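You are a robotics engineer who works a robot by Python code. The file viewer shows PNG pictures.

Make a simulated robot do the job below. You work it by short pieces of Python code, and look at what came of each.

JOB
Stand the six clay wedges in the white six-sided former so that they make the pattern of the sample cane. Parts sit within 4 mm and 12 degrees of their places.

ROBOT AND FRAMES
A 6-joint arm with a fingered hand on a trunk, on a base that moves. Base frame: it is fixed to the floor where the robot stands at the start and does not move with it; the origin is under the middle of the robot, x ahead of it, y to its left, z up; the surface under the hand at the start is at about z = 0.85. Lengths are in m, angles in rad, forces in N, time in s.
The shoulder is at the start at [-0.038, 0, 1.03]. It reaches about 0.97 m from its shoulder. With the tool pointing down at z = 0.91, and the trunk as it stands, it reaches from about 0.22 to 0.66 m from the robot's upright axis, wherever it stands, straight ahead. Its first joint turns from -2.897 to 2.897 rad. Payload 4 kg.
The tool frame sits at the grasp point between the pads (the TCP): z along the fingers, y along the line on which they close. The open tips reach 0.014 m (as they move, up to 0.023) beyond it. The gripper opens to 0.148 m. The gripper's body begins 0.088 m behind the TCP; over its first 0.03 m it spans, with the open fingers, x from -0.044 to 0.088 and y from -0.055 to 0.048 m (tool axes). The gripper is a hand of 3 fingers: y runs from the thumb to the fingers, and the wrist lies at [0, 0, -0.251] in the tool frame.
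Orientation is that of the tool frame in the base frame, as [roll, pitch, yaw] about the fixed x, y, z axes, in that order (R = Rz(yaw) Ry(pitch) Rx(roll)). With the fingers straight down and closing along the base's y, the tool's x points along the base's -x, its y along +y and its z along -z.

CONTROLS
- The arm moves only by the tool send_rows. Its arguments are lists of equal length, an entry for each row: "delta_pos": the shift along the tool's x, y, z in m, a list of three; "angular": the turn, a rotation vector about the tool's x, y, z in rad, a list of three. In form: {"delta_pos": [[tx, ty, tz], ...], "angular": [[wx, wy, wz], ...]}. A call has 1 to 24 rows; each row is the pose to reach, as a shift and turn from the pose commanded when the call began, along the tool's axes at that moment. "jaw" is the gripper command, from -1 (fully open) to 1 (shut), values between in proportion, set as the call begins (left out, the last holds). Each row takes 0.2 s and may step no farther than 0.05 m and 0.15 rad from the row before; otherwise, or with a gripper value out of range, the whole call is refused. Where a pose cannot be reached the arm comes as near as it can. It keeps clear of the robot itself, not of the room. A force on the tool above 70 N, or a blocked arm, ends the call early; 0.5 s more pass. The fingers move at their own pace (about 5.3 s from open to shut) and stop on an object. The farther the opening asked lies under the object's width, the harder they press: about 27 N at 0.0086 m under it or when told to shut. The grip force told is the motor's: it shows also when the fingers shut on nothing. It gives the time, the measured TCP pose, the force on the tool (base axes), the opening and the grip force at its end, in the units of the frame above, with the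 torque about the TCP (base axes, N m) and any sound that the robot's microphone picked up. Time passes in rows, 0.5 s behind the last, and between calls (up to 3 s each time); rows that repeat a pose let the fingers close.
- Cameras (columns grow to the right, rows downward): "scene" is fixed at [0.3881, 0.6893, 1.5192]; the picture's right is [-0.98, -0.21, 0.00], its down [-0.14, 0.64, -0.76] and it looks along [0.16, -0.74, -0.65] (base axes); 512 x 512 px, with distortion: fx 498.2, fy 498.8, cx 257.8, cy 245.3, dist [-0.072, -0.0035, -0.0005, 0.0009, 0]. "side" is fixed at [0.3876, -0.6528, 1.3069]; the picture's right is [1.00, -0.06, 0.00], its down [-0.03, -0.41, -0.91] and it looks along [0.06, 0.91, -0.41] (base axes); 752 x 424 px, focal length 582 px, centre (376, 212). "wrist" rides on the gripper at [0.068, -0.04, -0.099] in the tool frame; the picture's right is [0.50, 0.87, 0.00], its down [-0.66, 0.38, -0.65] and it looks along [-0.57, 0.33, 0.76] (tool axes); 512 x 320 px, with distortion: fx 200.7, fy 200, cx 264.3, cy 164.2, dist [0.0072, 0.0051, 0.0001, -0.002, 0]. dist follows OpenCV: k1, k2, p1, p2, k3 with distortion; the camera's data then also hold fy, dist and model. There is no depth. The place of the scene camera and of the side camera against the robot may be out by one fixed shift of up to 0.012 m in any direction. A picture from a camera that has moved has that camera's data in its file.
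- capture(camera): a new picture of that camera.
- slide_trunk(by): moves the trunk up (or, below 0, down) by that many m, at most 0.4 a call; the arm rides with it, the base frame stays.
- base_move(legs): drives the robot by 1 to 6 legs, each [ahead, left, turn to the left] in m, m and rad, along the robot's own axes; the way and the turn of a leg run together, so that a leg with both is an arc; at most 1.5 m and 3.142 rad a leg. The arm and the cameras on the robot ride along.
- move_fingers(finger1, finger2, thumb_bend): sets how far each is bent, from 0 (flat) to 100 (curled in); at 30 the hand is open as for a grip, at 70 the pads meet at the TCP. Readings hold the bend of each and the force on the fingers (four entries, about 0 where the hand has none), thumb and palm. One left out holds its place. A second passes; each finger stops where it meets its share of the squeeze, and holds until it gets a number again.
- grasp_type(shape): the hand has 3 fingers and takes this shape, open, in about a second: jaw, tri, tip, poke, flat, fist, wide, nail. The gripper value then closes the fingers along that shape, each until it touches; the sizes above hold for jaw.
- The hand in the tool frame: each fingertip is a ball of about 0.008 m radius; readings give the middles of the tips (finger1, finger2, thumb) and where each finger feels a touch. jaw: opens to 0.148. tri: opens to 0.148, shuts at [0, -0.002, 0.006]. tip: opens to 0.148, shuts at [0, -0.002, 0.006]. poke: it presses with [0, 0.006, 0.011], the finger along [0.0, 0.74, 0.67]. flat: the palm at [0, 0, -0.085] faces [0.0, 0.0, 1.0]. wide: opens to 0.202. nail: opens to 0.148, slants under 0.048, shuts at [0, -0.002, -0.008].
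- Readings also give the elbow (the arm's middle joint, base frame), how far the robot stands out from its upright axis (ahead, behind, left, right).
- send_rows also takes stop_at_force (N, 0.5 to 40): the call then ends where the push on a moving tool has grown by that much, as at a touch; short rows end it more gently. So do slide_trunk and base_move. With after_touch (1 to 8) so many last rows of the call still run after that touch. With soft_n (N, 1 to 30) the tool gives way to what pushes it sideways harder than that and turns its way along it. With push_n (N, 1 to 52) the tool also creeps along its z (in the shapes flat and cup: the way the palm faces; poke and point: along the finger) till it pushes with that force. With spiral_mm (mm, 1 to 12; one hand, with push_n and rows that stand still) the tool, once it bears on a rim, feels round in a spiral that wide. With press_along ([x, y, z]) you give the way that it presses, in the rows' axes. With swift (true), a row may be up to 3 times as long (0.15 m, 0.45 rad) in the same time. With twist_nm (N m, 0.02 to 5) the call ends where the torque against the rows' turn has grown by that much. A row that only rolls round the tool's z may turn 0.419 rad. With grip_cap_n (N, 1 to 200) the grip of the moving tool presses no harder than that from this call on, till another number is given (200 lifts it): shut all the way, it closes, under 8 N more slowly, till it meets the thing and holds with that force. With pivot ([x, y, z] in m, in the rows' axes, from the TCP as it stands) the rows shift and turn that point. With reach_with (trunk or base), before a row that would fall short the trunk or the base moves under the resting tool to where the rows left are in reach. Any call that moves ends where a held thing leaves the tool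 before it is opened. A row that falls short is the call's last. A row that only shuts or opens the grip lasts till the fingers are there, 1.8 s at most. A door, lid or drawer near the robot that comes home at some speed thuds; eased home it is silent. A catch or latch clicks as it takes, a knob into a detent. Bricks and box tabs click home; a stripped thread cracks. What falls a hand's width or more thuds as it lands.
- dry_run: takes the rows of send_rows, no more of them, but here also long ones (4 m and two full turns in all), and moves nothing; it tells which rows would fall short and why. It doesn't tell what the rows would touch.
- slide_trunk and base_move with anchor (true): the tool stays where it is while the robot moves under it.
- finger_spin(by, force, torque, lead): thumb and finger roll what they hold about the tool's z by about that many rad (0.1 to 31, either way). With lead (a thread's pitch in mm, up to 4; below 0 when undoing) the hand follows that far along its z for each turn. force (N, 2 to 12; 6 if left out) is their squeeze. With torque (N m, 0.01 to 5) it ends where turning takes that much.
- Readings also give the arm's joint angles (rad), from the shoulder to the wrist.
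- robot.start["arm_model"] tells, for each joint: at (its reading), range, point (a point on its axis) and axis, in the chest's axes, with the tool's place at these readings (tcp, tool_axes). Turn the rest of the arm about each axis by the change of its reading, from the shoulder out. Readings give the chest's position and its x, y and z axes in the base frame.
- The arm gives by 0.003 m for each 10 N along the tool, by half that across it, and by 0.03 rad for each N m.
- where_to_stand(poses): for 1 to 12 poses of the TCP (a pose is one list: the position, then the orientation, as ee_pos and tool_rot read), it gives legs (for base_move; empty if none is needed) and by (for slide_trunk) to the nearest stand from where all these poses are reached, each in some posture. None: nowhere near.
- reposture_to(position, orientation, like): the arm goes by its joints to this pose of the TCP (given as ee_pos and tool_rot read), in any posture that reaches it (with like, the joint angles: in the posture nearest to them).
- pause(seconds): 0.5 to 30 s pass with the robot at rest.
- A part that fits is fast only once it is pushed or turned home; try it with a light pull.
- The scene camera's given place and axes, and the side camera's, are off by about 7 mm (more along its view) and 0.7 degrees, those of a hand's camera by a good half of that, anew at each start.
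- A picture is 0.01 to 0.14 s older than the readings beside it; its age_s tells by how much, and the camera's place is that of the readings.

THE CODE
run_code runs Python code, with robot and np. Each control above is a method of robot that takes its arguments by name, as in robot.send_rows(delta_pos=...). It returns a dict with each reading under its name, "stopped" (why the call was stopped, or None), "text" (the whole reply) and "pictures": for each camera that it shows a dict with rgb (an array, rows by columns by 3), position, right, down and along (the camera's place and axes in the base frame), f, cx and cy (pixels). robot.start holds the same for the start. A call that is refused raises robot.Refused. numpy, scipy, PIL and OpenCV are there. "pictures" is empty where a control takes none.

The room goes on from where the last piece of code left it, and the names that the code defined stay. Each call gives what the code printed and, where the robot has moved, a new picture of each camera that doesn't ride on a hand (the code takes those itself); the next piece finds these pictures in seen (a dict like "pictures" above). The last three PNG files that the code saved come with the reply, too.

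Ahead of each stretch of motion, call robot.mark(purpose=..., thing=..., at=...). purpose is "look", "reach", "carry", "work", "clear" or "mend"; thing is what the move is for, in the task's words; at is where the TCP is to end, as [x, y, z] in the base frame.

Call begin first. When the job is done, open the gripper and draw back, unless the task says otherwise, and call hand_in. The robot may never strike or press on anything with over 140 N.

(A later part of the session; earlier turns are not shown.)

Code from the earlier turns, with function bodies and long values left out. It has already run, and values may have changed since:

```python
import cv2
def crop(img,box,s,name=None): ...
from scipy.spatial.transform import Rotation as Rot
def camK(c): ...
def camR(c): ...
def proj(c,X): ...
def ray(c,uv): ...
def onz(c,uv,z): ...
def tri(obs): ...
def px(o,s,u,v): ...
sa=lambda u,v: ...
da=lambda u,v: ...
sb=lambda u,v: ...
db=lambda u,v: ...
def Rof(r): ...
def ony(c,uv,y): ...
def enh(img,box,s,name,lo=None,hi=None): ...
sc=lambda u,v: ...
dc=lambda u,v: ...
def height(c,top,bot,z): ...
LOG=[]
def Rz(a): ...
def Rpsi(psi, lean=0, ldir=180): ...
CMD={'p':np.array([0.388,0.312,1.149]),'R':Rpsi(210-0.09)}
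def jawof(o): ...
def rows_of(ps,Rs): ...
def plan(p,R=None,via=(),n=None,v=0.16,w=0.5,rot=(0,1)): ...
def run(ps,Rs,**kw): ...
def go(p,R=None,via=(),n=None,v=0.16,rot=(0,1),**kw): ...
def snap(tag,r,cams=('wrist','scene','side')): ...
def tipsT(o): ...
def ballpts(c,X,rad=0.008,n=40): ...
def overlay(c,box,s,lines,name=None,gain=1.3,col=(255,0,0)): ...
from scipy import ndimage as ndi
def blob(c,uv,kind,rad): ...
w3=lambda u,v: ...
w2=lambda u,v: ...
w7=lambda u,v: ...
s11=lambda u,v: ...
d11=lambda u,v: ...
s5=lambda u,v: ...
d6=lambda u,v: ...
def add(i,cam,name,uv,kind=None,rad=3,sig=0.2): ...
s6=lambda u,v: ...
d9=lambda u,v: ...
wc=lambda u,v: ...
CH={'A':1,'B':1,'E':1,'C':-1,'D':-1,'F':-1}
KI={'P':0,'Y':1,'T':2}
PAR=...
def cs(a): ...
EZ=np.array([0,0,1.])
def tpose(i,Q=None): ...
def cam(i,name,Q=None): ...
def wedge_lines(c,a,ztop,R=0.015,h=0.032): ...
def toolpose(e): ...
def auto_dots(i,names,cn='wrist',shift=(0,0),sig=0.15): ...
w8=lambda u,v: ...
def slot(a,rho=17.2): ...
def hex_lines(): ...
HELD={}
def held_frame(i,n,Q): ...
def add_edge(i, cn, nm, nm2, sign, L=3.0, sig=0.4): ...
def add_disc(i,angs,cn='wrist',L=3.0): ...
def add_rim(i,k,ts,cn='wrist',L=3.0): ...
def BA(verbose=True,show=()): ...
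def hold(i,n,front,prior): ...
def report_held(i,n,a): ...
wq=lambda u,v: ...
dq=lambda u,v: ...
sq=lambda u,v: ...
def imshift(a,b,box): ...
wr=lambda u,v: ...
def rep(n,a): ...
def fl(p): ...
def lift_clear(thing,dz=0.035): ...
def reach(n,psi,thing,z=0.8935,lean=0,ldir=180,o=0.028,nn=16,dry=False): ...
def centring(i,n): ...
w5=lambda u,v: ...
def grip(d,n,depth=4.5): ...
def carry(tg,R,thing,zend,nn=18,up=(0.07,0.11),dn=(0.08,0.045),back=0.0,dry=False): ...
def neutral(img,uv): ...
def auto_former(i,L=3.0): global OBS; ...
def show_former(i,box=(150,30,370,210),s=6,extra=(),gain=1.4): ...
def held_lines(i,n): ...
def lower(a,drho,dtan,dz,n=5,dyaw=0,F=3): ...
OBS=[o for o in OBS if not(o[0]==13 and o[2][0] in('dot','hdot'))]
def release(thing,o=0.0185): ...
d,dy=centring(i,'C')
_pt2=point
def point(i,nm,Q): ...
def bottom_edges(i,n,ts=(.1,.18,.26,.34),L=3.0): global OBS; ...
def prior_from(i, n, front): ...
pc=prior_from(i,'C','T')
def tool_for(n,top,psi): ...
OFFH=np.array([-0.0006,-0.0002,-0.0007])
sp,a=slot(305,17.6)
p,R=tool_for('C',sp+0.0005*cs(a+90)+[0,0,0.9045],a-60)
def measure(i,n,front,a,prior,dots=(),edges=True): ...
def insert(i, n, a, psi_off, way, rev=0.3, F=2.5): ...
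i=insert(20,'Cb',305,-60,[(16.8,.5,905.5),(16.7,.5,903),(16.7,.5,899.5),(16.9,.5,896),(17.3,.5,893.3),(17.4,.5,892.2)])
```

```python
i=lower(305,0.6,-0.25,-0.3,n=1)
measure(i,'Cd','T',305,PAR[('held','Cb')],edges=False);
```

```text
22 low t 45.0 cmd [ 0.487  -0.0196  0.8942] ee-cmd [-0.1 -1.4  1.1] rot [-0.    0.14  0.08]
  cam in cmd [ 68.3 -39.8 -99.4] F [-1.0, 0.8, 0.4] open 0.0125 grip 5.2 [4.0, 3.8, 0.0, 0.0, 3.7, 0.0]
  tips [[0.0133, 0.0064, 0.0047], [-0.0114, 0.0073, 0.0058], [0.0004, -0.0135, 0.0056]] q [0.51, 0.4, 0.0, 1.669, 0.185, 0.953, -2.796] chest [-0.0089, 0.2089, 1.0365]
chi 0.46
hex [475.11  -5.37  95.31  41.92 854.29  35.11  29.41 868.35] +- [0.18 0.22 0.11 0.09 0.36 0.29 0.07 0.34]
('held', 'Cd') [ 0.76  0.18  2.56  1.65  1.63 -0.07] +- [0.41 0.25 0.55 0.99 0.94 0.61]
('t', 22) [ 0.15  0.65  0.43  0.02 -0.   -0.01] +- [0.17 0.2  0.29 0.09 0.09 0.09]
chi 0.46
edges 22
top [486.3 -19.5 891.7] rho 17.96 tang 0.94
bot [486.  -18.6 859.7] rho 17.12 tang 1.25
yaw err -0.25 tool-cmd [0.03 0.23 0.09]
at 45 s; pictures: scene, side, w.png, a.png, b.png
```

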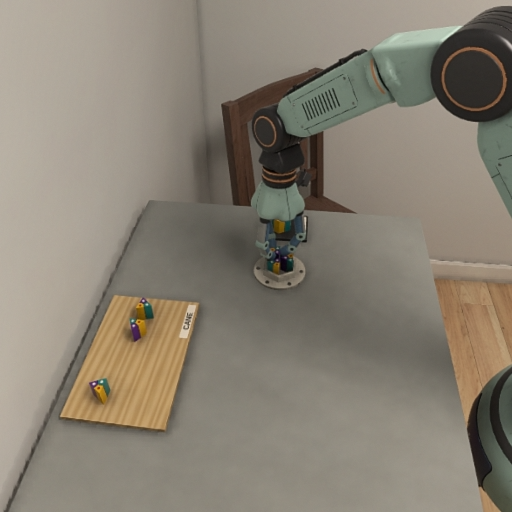

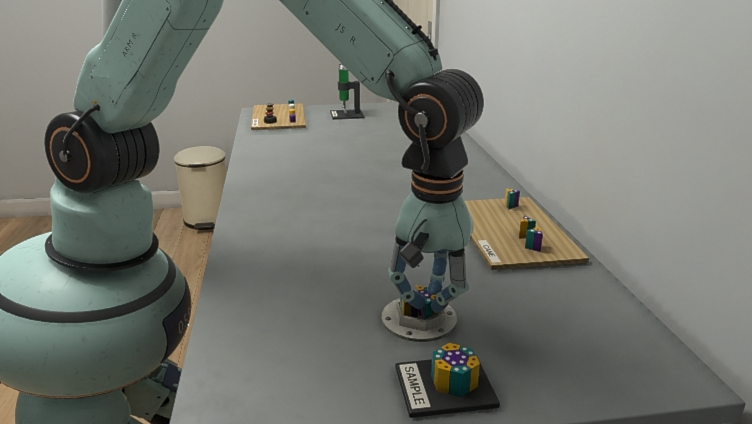

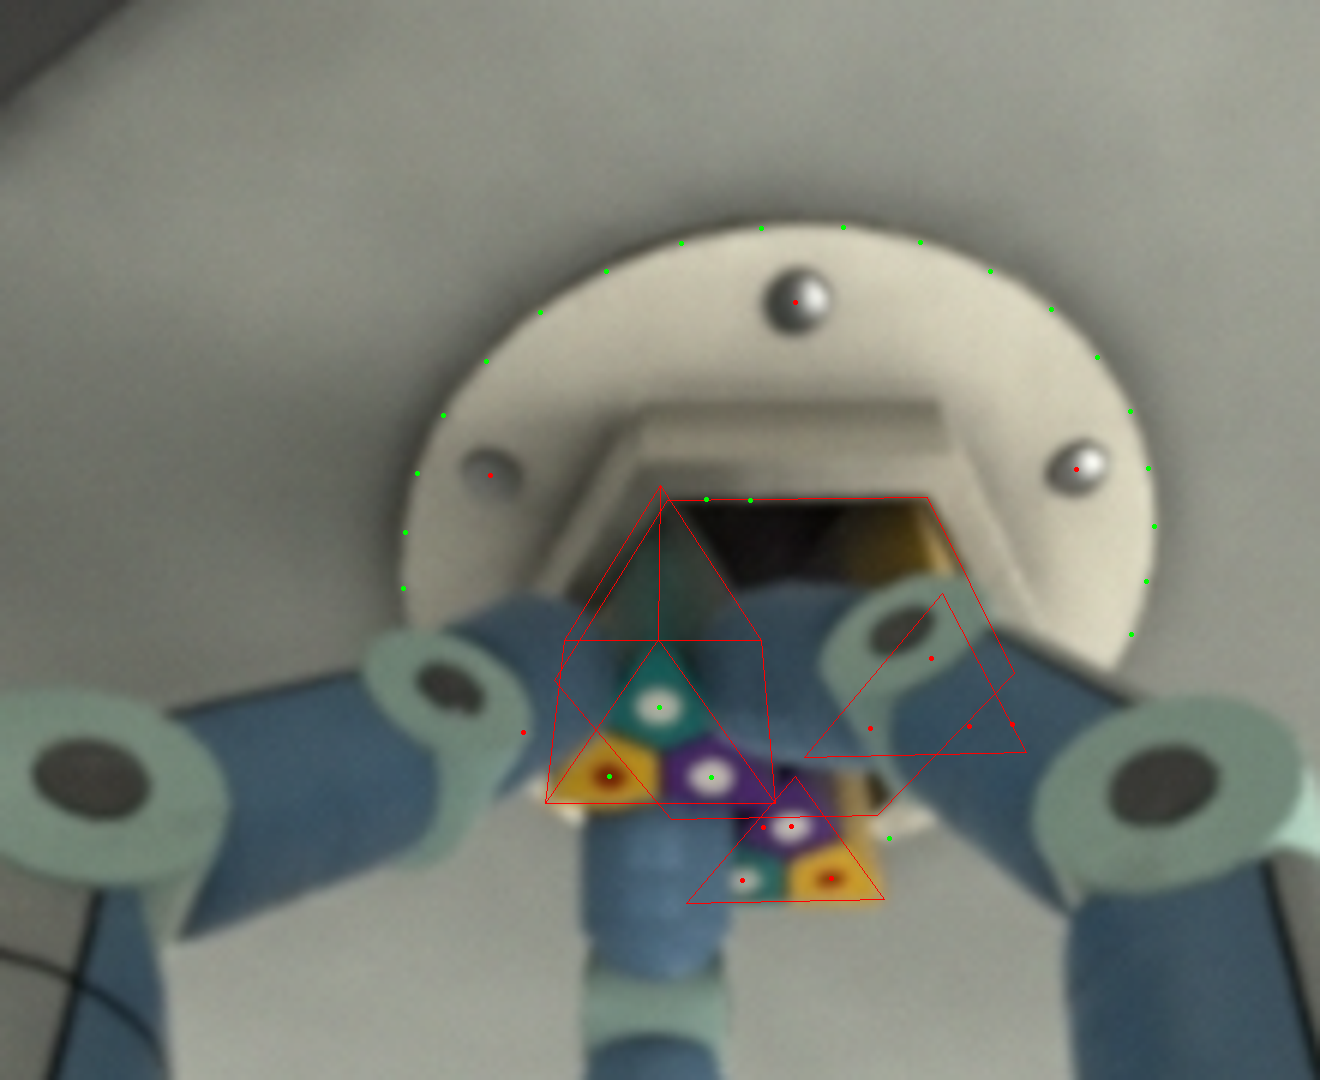

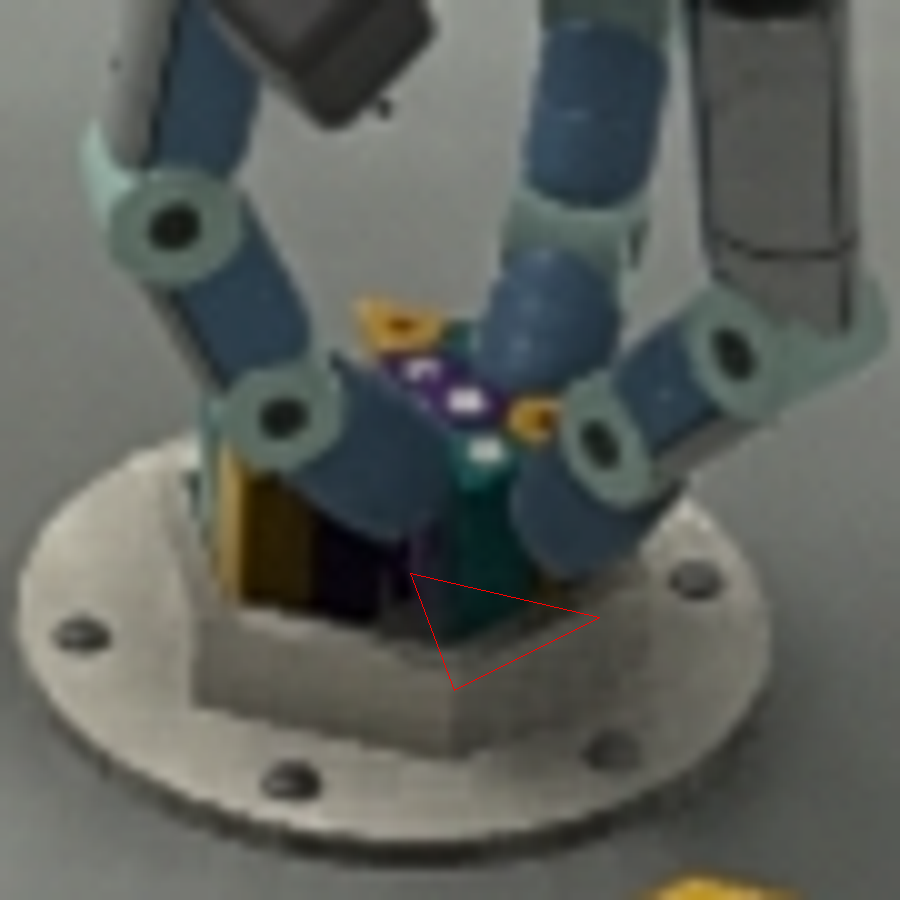

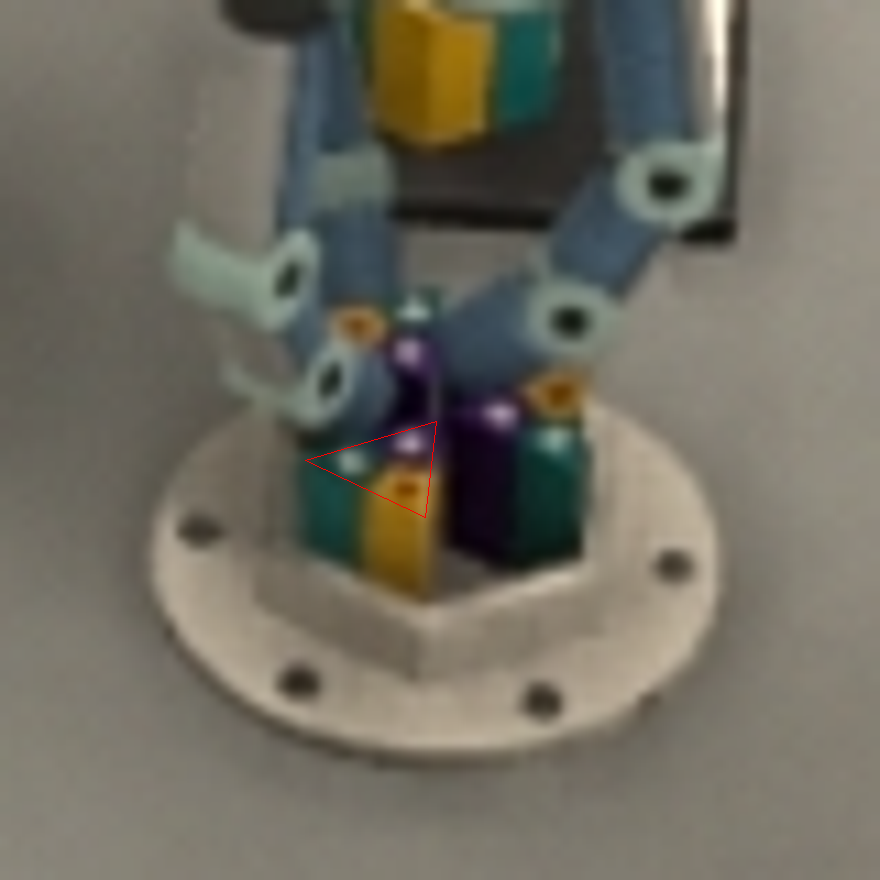

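```python
i=release('third clay wedge',o=0.019)
e=lift_clear('third clay wedge',0.03); i=len(LOG)-1
PAR[('w','C2')]=np.array([485.6,-18.6,125.3]); INF=['F3','D2','C2']
auto_former(i); BA(False); show_former(i)
overlay(cam(i,'side'),(380,255,470,345),10,[],'a.png');overlay(cam(i,'scene'),(240,220,320,300),11,[],'b.png');
```

```text
23 rel t 46.1 cmd [ 0.487  -0.0196  0.8942] ee-cmd [-0.4 -1.3  1.3] rot [ 0.16 -0.09  0.08]
  cam in cmd [ 68.5 -39.4 -99.6] F [0.4, 0.0, 0.0] open 0.0173 grip 0.0 [0.0, 0.0, 0.0, 0.0, 0.0, 0.0]
  tips [[0.0147, 0.0069, 0.0055], [-0.0144, 0.0093, 0.0061], [0.0, -0.0169, 0.0059]] q [0.51, 0.396, 0.0, 1.67, 0.185, 0.949, -2.798] chest [-0.0089, 0.2089, 1.0365]
24 clear t 47.2 cmd [ 0.487  -0.0196  0.9242] ee-cmd [-0.2 -1.  -1.9] rot [ 0.16 -0.09  0.08]
  cam in cmd [ 70.5 -42.3 -97.9] F [-0.5, 0.0, -0.3] open 0.0183 grip 0.1 [0.0, 0.1, 0.0, 0.1, 0.0, 0.0]
  tips [[0.0154, 0.0095, 0.006], [-0.0144, 0.0093, 0.0061], [-0.0006, -0.0177, 0.0061]] q [0.517, 0.361, 0.0, 1.641, 0.178, 1.016, -2.791] chest [-0.0089, 0.2089, 1.0365]
chi 0.45
at 47 s; pictures: scene, side, w.png, a.png, b.png
```

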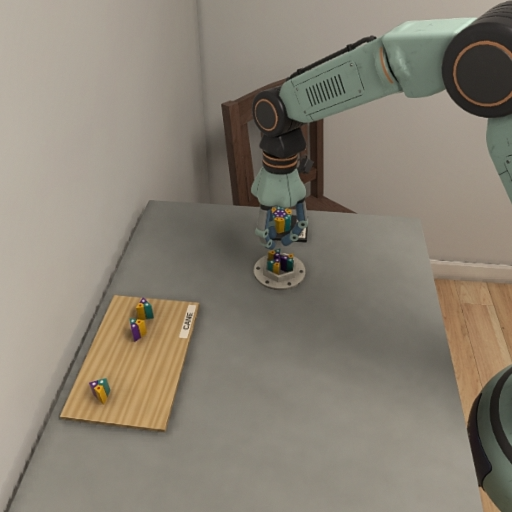

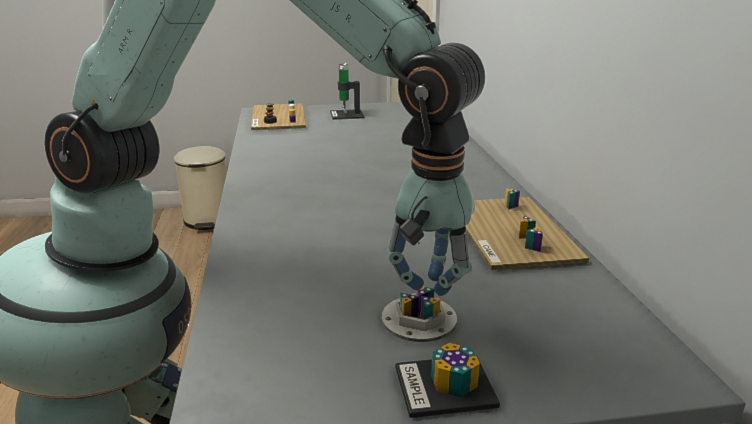

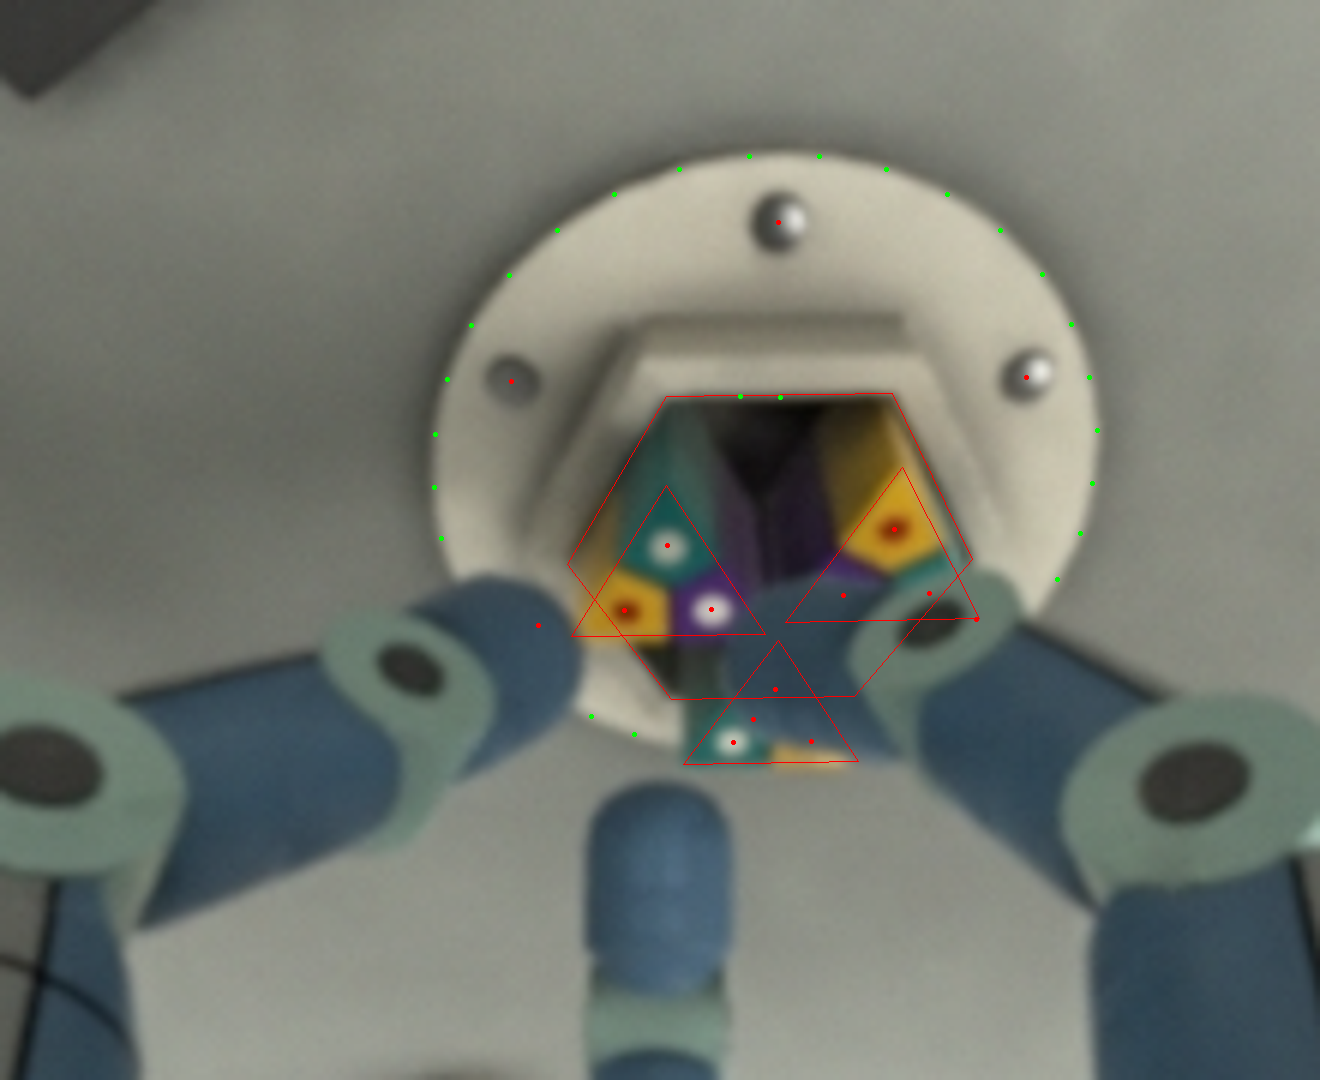

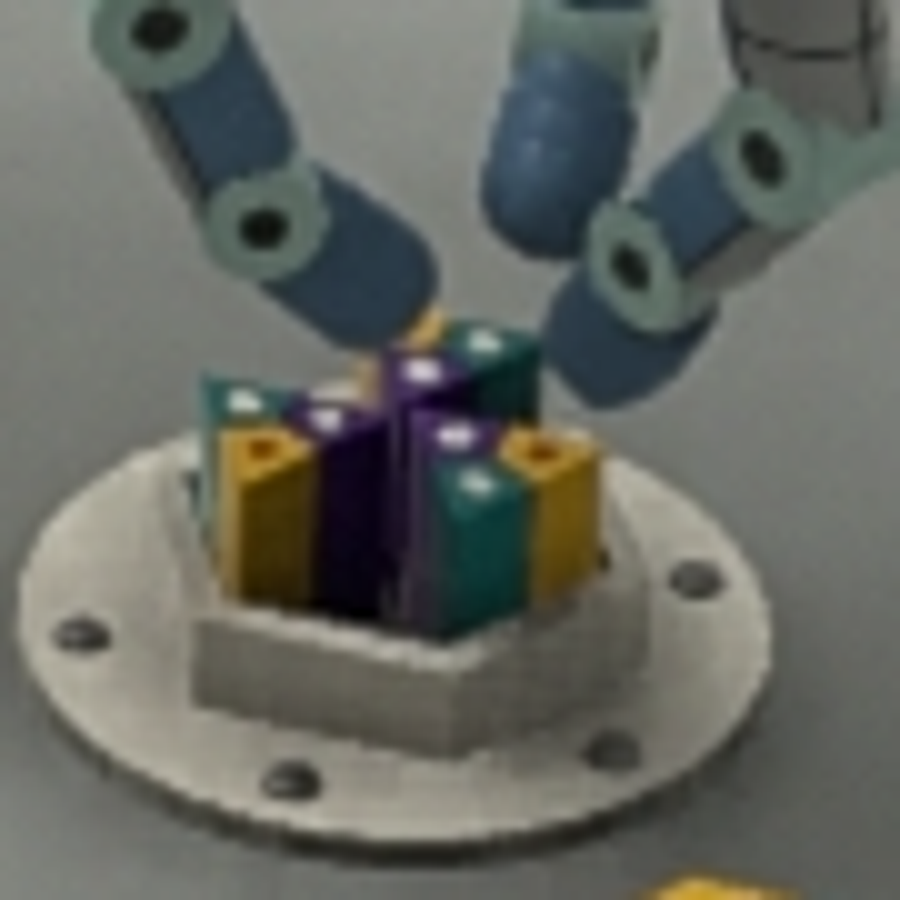

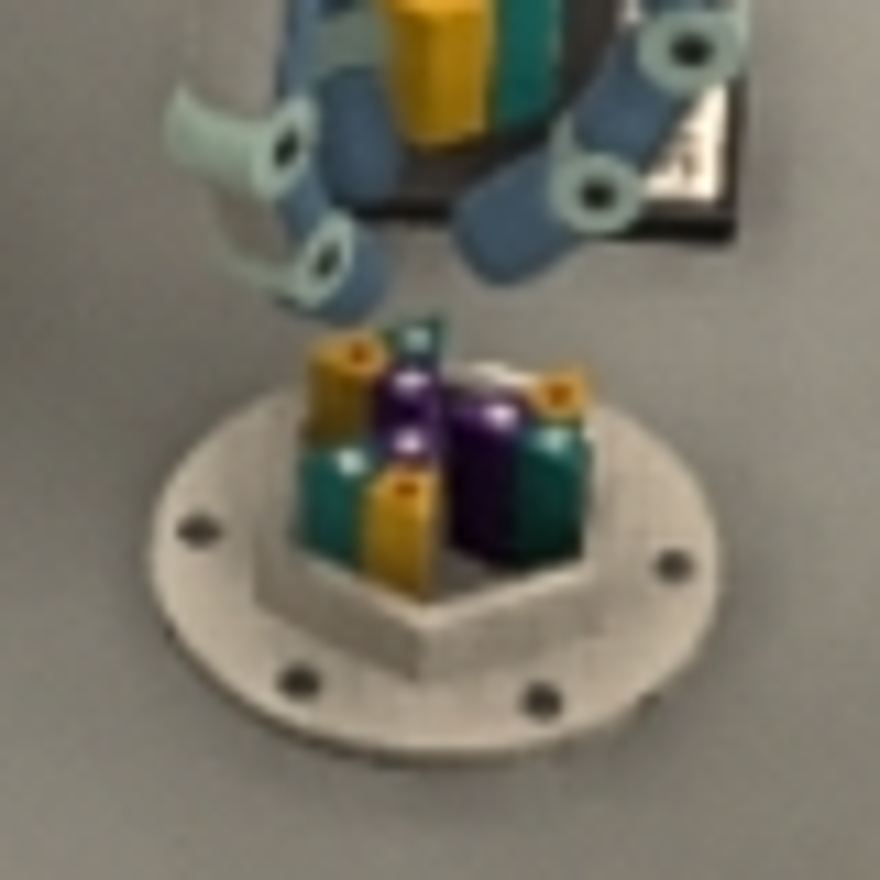

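```python
auto_dots(24,['C2P','C2Y','C2T','F3Y','D2T']); auto_dots(24,[n+k for n in INF for k in 'PYT'],'scene',sig=0.2)
d10=lambda u,v:px((380,255),10,u,v)
for nm,uv in {'F3T':(246,403),'F3P':(326,418),'F3Y':(263,448),'D2P':(423,371),'D2T':(484,342),'C2P':(455,436),'C2T':(479,482),'C2Y':(543,453)}.items(): add(24,'side',('dot',nm[:2],nm[2]),d10(*uv),sig=0.25)
BA(False,show=['hex','zin']); rep('F3',185); rep('D2',65); rep('C2',305)
def gap(a,nlo,nhi,rmax=17.5):
    h=PAR['hex']; a=a+h[2]-95; g=[]
    for n,s in((nlo,-1),(nhi,1)):
        d=np.r_[PAR[('w',n)][:2]-h[:2],0]; g.append(d@cs(a+120*s)-7.5)
    t=(g[1]-g[0])/1.732; tot=rmax-15+sum(g); print('slot',round(a),'room',round(tot,2),'tang',round(t,2),'rho touch neighbours',round(rmax-tot,2),'even',round(rmax-tot/3,2)); return t,tot
gap(5,'C2','D2'); gap(245,'F3','C2'); gap(125,'D2','F3')
OFF=np.array([-0.0001,-0.0004,-0.0007])
e=reach('A',174,'fourth clay wedge',z=0.895,nn=17,o=0.026); i=len(LOG)-1
d,dy=centring(i,'A')
```

```text
hex [475.13  -5.37  95.29  41.92 854.27  35.1   29.42 868.35] +- [0.18 0.22 0.11 0.09 0.35 0.29 0.06 0.34]
zin [885.88] +- [0.33]
chi 0.45
F3 rho 16.51 tang 1.50 yaw 0.5
D2 rho 16.02 tang -0.16 yaw 0.2
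C2 rho 16.53 tang 1.08 yaw 0.3
slot 5 room 2.7 tang 0.31 rho touch neighbours 14.8 even 16.6
slot 245 room 3.66 tang 1.3 rho touch neighbours 13.84 even 16.28
slot 125 room 5.21 tang 0.81 rho touch neighbours 12.29 even 15.76
25 A_down t 51.0 cmd [0.6839 0.1644 0.8957] ee-cmd [-0.5 -1.3 -1.9] rot [0.25 0.1  0.21]
  cam in cmd [ 68.6 -41.5 -98.2] F [0.1, -0.2, -0.1] open 0.0256 grip 0.0 [0.0, 0.0, 0.1, 0.0, 0.0, 0.0]
  tips [[0.018, 0.0104, 0.0054], [-0.019, 0.0115, 0.0064], [0.0002, -0.0198, 0.0054]] q [0.073, 0.761, 0.0, 0.944, 0.017, 1.251, -1.028] chest [-0.0089, 0.2089, 1.0365]
moved 25 wrist ('dot', 'A', 'P') [0.9  0.54]
moved 25 wrist ('dot', 'A', 'Y') [0.92 0.56]
moved 25 wrist ('dot', 'A', 'T') [0.95 0.57]
('w', 'A') [683.81 164.07 -65.81] +- [0.2  0.23 0.32]
('t', 25) [-0.28 -0.46 -0.21 -0.    0.    0.  ] +- [0.33 0.22 0.39 0.09 0.09 0.09]
chi 0.45
wedge top - tips centre [0.49 0.94 3.97] yaw -0.1 tool-cmd [-0.54 -1.26 -1.66]
at 51 s; pictures: scene, side, w.png
```

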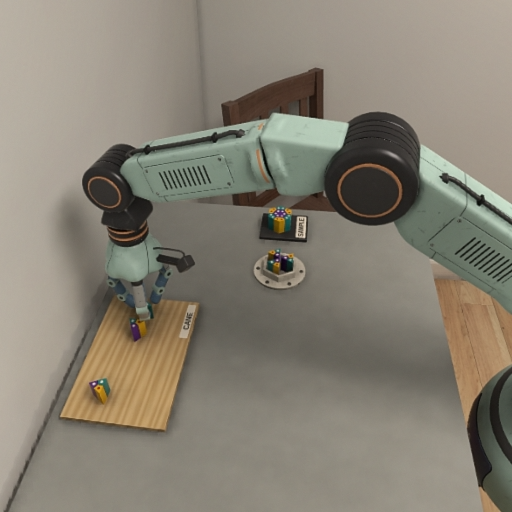

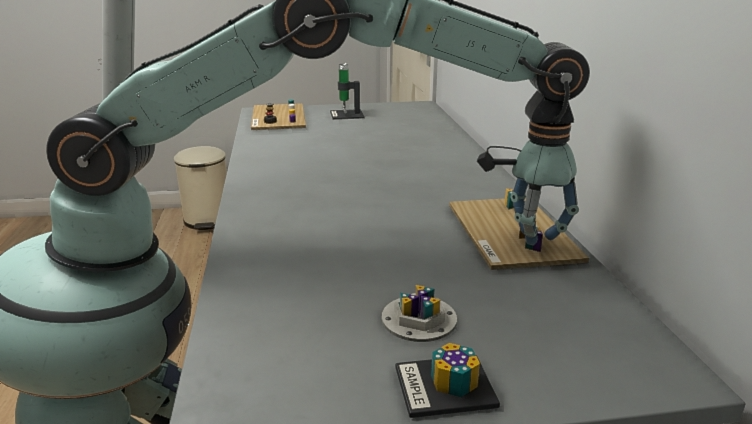

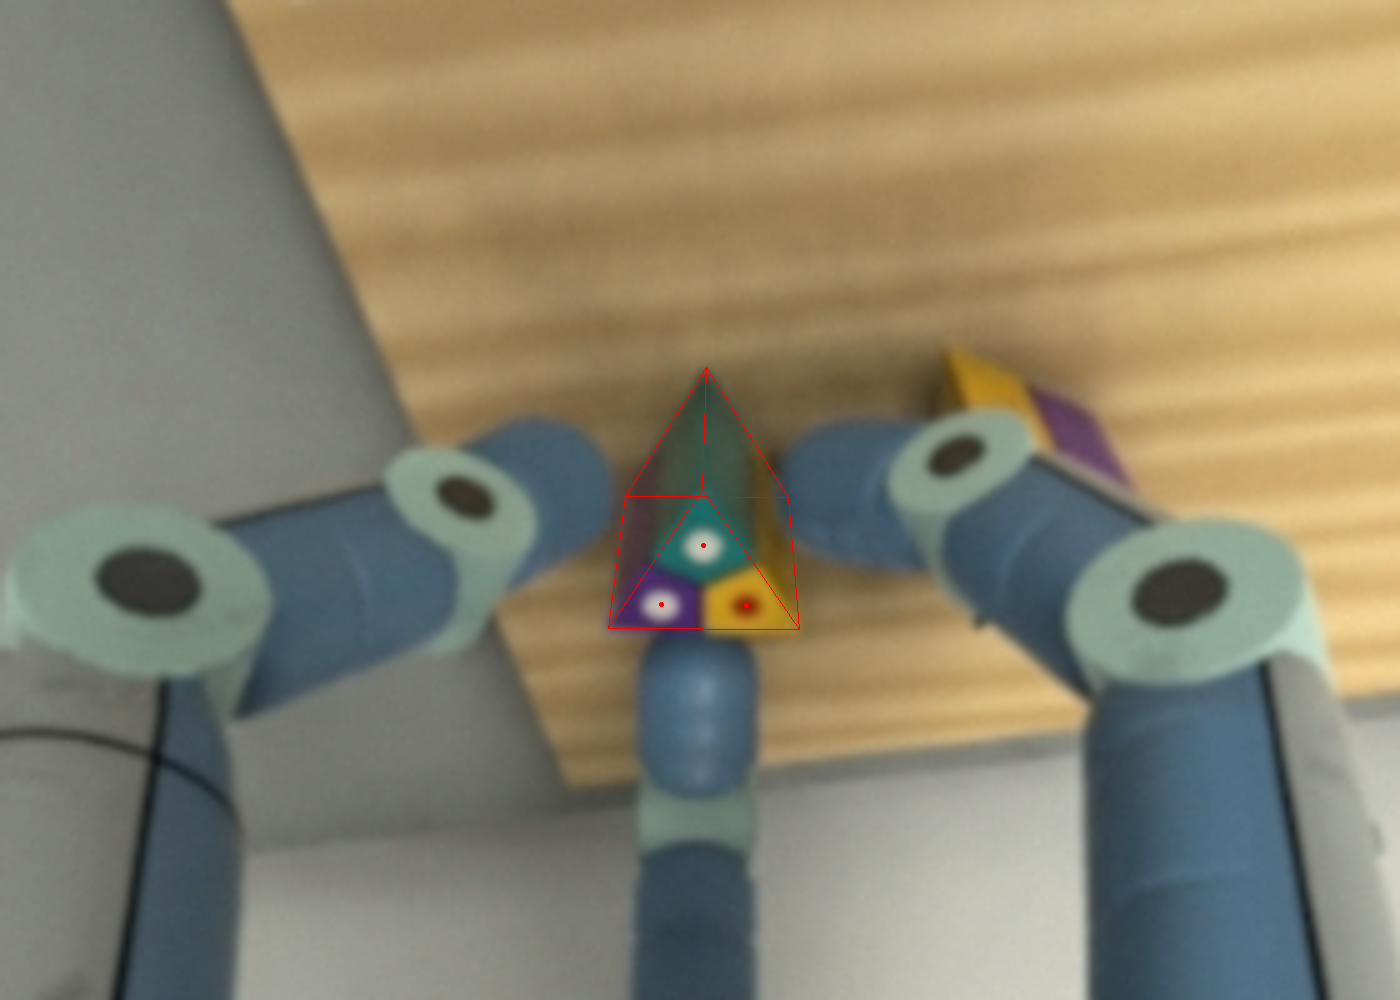

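```python
def face_dist(i,n,k,z):
    c=cam(i,'wrist'); w=PAR[('w',n)]; a=w[2]+120*CH[n[0]]*KI[k]+180; I=c['rgb'].astype(float); out=[]
    s=np.arange(4.5,11.5,0.05)
    for t in (-7,-4,4,7):
        Z=0
        for q in (-1,0,1):
            uv=proj(c,(np.r_[w[:2],z]+s[:,None]*cs(a)+(t+q)*cs(a+90))*1e-3)
            Z=Z+np.array([ndi.map_coordinates(I[:,:,ch],[uv[:,1],uv[:,0]],order=3) for ch in range(3)])
        g=np.linalg.norm(ndi.gaussian_filter1d(Z,6,order=1,axis=1),axis=0); g[s<6.6]=0; out.append(round(float(s[np.argmax(g)]),2))
    return out
for i_,n,ks,z in [(10,'B','YT',892.1),(11,'B','YT',892.1),(10,'C','YT',892.1),(11,'C','YT',892.1),(2,'F','Y',892.1),(3,'B','Y',892.1),(2,'B','YP',892.1),(17,'D2','P',885.9),(17,'F3','Y',885.9)]:
    for k in ks: print(i_,n,k,face_dist(i_,n,k,z))
w=PAR[('w','B')]; w2_=PAR[('w','C')]
overlay(cam(10,'wrist'),(135,25,315,120),8,wedge_lines(w[:2]*1e-3,w[2],.8921,R=.01559)[:1]+wedge_lines(w2_[:2]*1e-3,w2_[2],.8921,R=.01559),'w.png');
```

```text
10 B Y [8.0, 7.95, 7.8, 7.8]
10 B T [7.85, 7.8, 7.75, 7.7]
11 B Y [8.0, 8.05, 7.95, 7.85]
11 B T [7.65, 7.75, 7.9, 7.85]
10 C Y [7.75, 7.7, 7.65, 7.65]
10 C T [7.85, 7.9, 7.7, 7.7]
11 C Y [7.75, 7.65, 7.7, 7.65]
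11 C T [7.9, 7.9, 7.75, 7.8]
2 F Y [7.6, 7.55, 7.55, 7.7]
3 B Y [7.75, 7.6, 7.8, 7.65]
2 B Y [7.95, 7.7, 7.9, 7.8]
2 B P [7.85, 7.75, 7.6, 7.6]
17 D2 P [7.65, 7.7, 7.7, 7.5]
17 F3 Y [7.7, 7.7, 8.0, 8.05]
at 51 s; pictures: w.png
```

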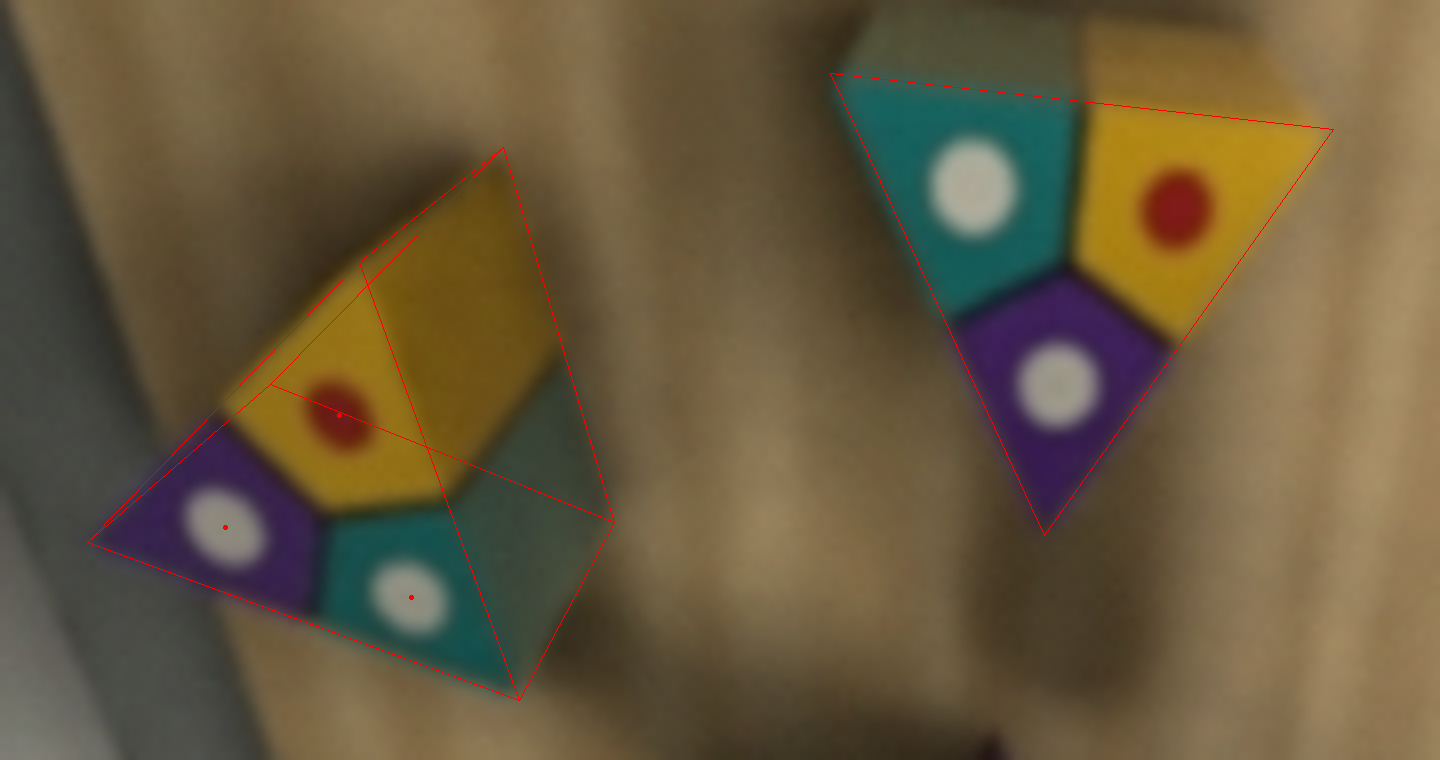

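```python
OBS=[o for o in OBS if o[2][0] not in('cor','hcor')]; PAR['geo'][2:]=[15.59,32.0]
_wl=wedge_lines
def wedge_lines(c,a,z,R=0.01559,h=0.032): return _wl(c,a,z,R,h)
def gap(a,nlo,nhi,rmax=17.6):
    h=PAR['hex']; a=a+h[2]-95; g=[]
    for n,s in((nlo,-1),(nhi,1)):
        d=np.r_[PAR[('w',n)][:2]-h[:2],0]; g.append(d@cs(a+120*s)-7.79)
    t=(g[1]-g[0])/1.732; tot=rmax-15.59+sum(g); print('slot',round(a),'room',round(tot,2),'tang',round(t,2),'rho touch neighbours',round(rmax-tot,2),'even',round(rmax-tot/3,2)); return t,tot
BA(False,show=['wrist','geo','hex',('held','C'),('held','Cb')])
def grip(d,n,depth=4.5):
    tg=CMD['p']+np.r_[d[:2],d[2]-depth]*1e-3
    r=run([tg]*5,[CMD['R']]*5,jaw=1.0,grip_cap_n=5); e=snap(n+'_grip',r); print(r.get('touch'),r.get('mean force'))
    return len(LOG)-1
def after_grip(i,n,front):
    pc=prior_from(i,n,front); print(pc.round(2))
    hold(i,n,front,pc); BA(False); bottom_edges(i,n); BA(False,show=[('held',n)])
    overlay(cam(i,'wrist'),(190,80,330,200),8,held_lines(i,n),'w.png',gain=1.5)
i=grip(d*[.8,.8,1],'A',3.2); after_grip(i,'A','T')
```

```text
wrist [ 3.71  1.82  0.52  0.32 -0.11  0.36] +- [0.15 0.2  0.29 0.05 0.06 0.06]
geo [892.06   6.53   1.65  57.13] +- [ 0.33  0.01 28.42 52.54]
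hex [475.18  -5.32  95.3   41.95 854.25  35.11  29.44 868.34] +- [0.18 0.22 0.11 0.09 0.35 0.29 0.06 0.34]
('held', 'C') [ 0.76  0.78  3.46  3.42  0.28 -0.51] +- [0.4  0.25 0.55 0.58 0.9  0.59]
('held', 'Cb') [ 0.17  0.48  2.9   2.85  1.57 -0.53] +- [0.41 0.25 0.55 0.41 0.75 0.57]
chi 0.39
26 A_grip t 52.3 cmd [0.6843 0.1651 0.8965] ee-cmd [-1.4 -0.9 -1.8] rot [0.32 0.19 0.21]
  cam in cmd [ 69.  -41.8 -99.4] F [0.1, -0.5, -0.2] open 0.0112 grip 5.2 [4.8, 5.2, 0.0, 0.0, 5.1, 0.0]
  tips [[0.0123, 0.0071, 0.0064], [-0.012, 0.0062, 0.0059], [-0.0004, -0.0123, 0.0063]] q [0.072, 0.759, 0.0, 0.946, 0.017, 1.253, -1.026] chest [-0.0089, 0.2089, 1.0365]
[[0.0068, 0.0042, 0.0057], [-0.0072, 0.0043, 0.0059], [-0.0003, -0.0081, 0.006]] [0.02, -0.02, 0.53]
[ 0.01  0.    3.28  0.06 -0.21  0.03]
moved 26 wrist ('hdot', 'A', 'P') [0.35 0.72]
moved 26 wrist ('hdot', 'A', 'Y') [0.59 0.7 ]
chi 0.39
bottom edge offsets [np.float64(2.1), np.float64(2.1), np.float64(2.1), np.float64(2.1), np.float64(0.6), np.float64(0.6), np.float64(0.6), np.float64(0.6)]
('held', 'A') [ 0.21  0.25  2.6  -0.06 -0.54 -0.15] +- [0.4  0.24 0.55 0.75 0.7  0.59]
chi 0.39
at 52 s; pictures: scene, side, w.png
```

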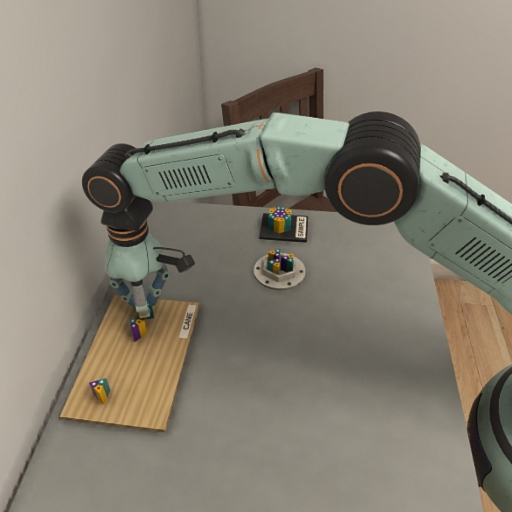

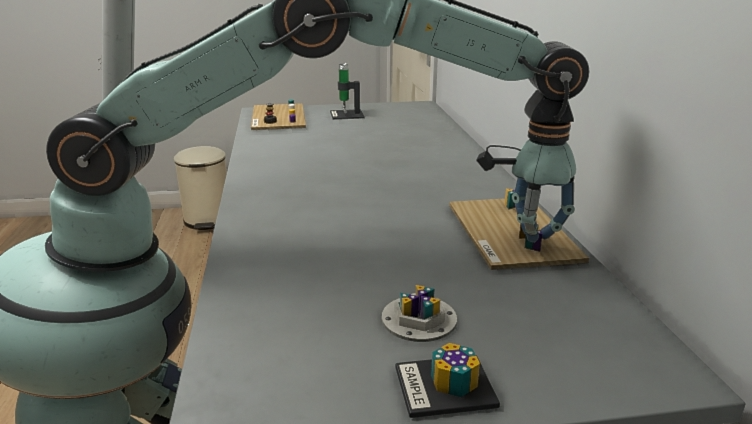

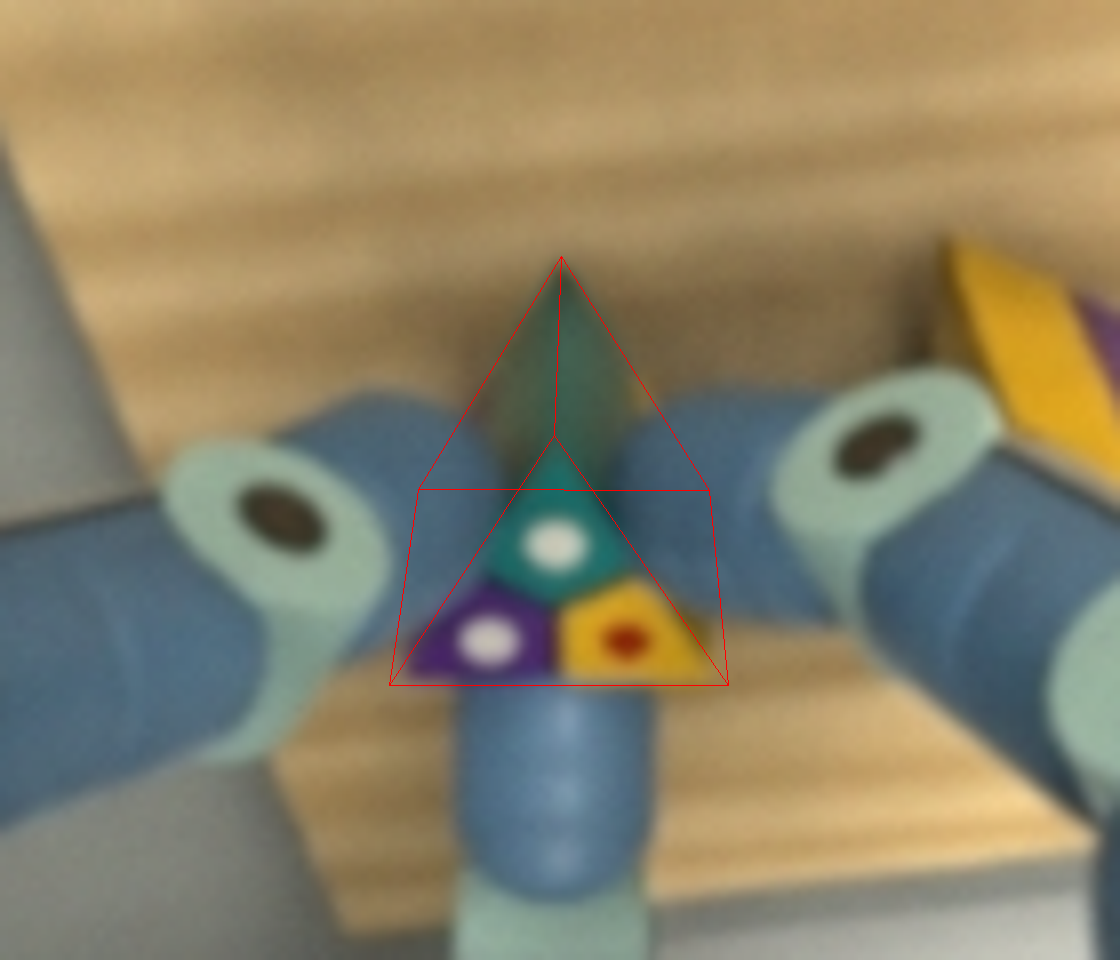

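```python
def hcor(i,n,k,lv,Q):
    p,R=held_frame(i,n,Q); a=-30-120*CH[n[0]]*(KI[k]-KI[HELD[n]]); return p+R@(15.59*cs(a)+lv*32*EZ)*1e-3
def point(i,nm,Q):
    if nm[0]=='hedge': return (1-nm[4])*hcor(i,nm[1],nm[2],1,Q)+nm[4]*hcor(i,nm[1],nm[3],1,Q)
    if nm[0]=='hcor': return hcor(i,nm[1],nm[2],nm[3],Q)
    return _pt2(i,nm,Q)
PAR['geo'][2:]=[15.59,32.0]
OBS=[o for o in OBS if not(o[0]==26 and o[2][0]=='hedge')]
BA(False); bottom_edges(26,'A'); BA(False,show=['geo',('held','A'),('held','C'),('held','Cb')])
overlay(cam(26,'wrist'),(190,80,330,200),8,held_lines(26,'A'),'w.png',gain=1.5)
t5,_=gap(5,'C2','D2')
OFFH=np.array([-0.0004,0.0,-0.0003])
sp,a=slot(5,23); p,R=tool_for('A',sp+t5*1e-3*cs(a+90)+[0,0,0.905],a+60)
def carry(tg,R,thing,zend,nn=18,up=(0.07,0.11),dn=(0.08,0.045),back=0.0,dry=False,out=np.zeros(3)):
    p=CMD['p']; ps,Rs=plan(tg,R,via=[p+[0,0,up[0]],p+[-back,0,up[1]],tg+[0,0,dn[0]]+out*dn[0],tg+[0,0,dn[1]]+out*dn[1]],n=nn,rot=(0.09,0.88))
    t=robot.dry_run(**rows_of(ps,Rs))['text']
    if dry or not t.startswith('every row'):
        print(t); print(np.c_[(np.array(ps)-p)*1e3,(np.array(ps)-tg)*1e3].round(1)); return
    robot.mark(purpose='carry',thing=thing,at=fl([tg[0],tg[1],zend]))
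    r=run(ps,Rs); snap('over',r); return len(LOG)-1
carry(p-OFFH,R,'fourth clay wedge',0.901,nn=23,up=(0.055,0.09),dn=(0.07,0.045),out=0.3*cs(a),dry=True)
```

```text
chi 0.39
bottom edge offsets [np.float64(0.1), np.float64(-0.1), np.float64(0.1), np.float64(-0.0), np.float64(-0.0), np.float64(-0.1), np.float64(0.1), np.float64(-0.1)]
geo [892.03   6.53  15.59  32.  ] +- [  0.32   0.01 200.   200.  ]
('held', 'C') [ 0.56  0.88  3.75  3.63 -0.54 -0.39] +- [0.37 0.23 0.52 0.44 0.53 0.59]
('held', 'Cb') [ 0.14  0.5   2.97  2.59  1.43 -0.52] +- [0.36 0.23 0.5  0.44 0.53 0.59]
('held', 'A') [ 0.07  0.32  2.76 -0.35 -0.9  -0.17] +- [0.37 0.23 0.51 0.44 0.53 0.59]
chi 0.39
slot 5 room 1.63 tang 0.32 rho touch neighbours 15.97 even 17.06
every row is in reach
fingertips at the last pose, as now bent (base frame): [[0.512, -0.002, 0.902], [0.492, -0.016, 0.902], [0.49, 0.007, 0.902]]
[[  -0.    -0.     1.6  186.1  167.8  -10. ]
 [  -0.    -0.     6.4  186.1  167.8   -5.2]
 [  -0.2   -0.2   14.4  185.8  167.6    2.8]
 [  -1.4   -1.5   25.5  184.6  166.4   13.9]
 [  -5.5   -5.5   38.6  180.6  162.3   27. ]
 [ -14.3  -14.3   50.9  171.7  153.5   39.3]
 [ -25.9  -25.8   59.3  160.2  142.    47.7]
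 [ -38.4  -38.2   64.8  147.7  129.7   53.2]
 [ -51.3  -50.9   68.2  134.8  117.    56.6]
 [ -64.4  -63.7   70.3  121.7  104.2   58.7]
 [ -77.5  -76.5   71.3  108.5   91.4   59.7]
 [ -90.8  -89.3   71.3   95.3   78.6   59.7]
 [-104.1 -102.    70.4   82.    65.8   58.8]
 [-117.4 -114.6   68.5   68.7   53.3   56.9]
 [-130.7 -126.9   65.6   55.4   40.9   54. ]
 [-143.9 -139.    61.2   42.2   28.9   49.6]
 [-156.9 -150.3   54.8   29.1   17.6   43.2]
 [-168.7 -159.6   45.7   17.4    8.2   34.1]
 [-176.9 -165.    35.2    9.2    2.9   23.6]
 [-181.6 -167.1   25.3    4.5    0.8   13.7]
 [-184.2 -167.6   17.7    1.9    0.2    6.1]
 [-185.6 -167.8   13.1    0.5    0.     1.5]
 [-186.1 -167.8   11.6    0.     0.     0. ]]
at 52 s; pictures: scene, side, w.png
```

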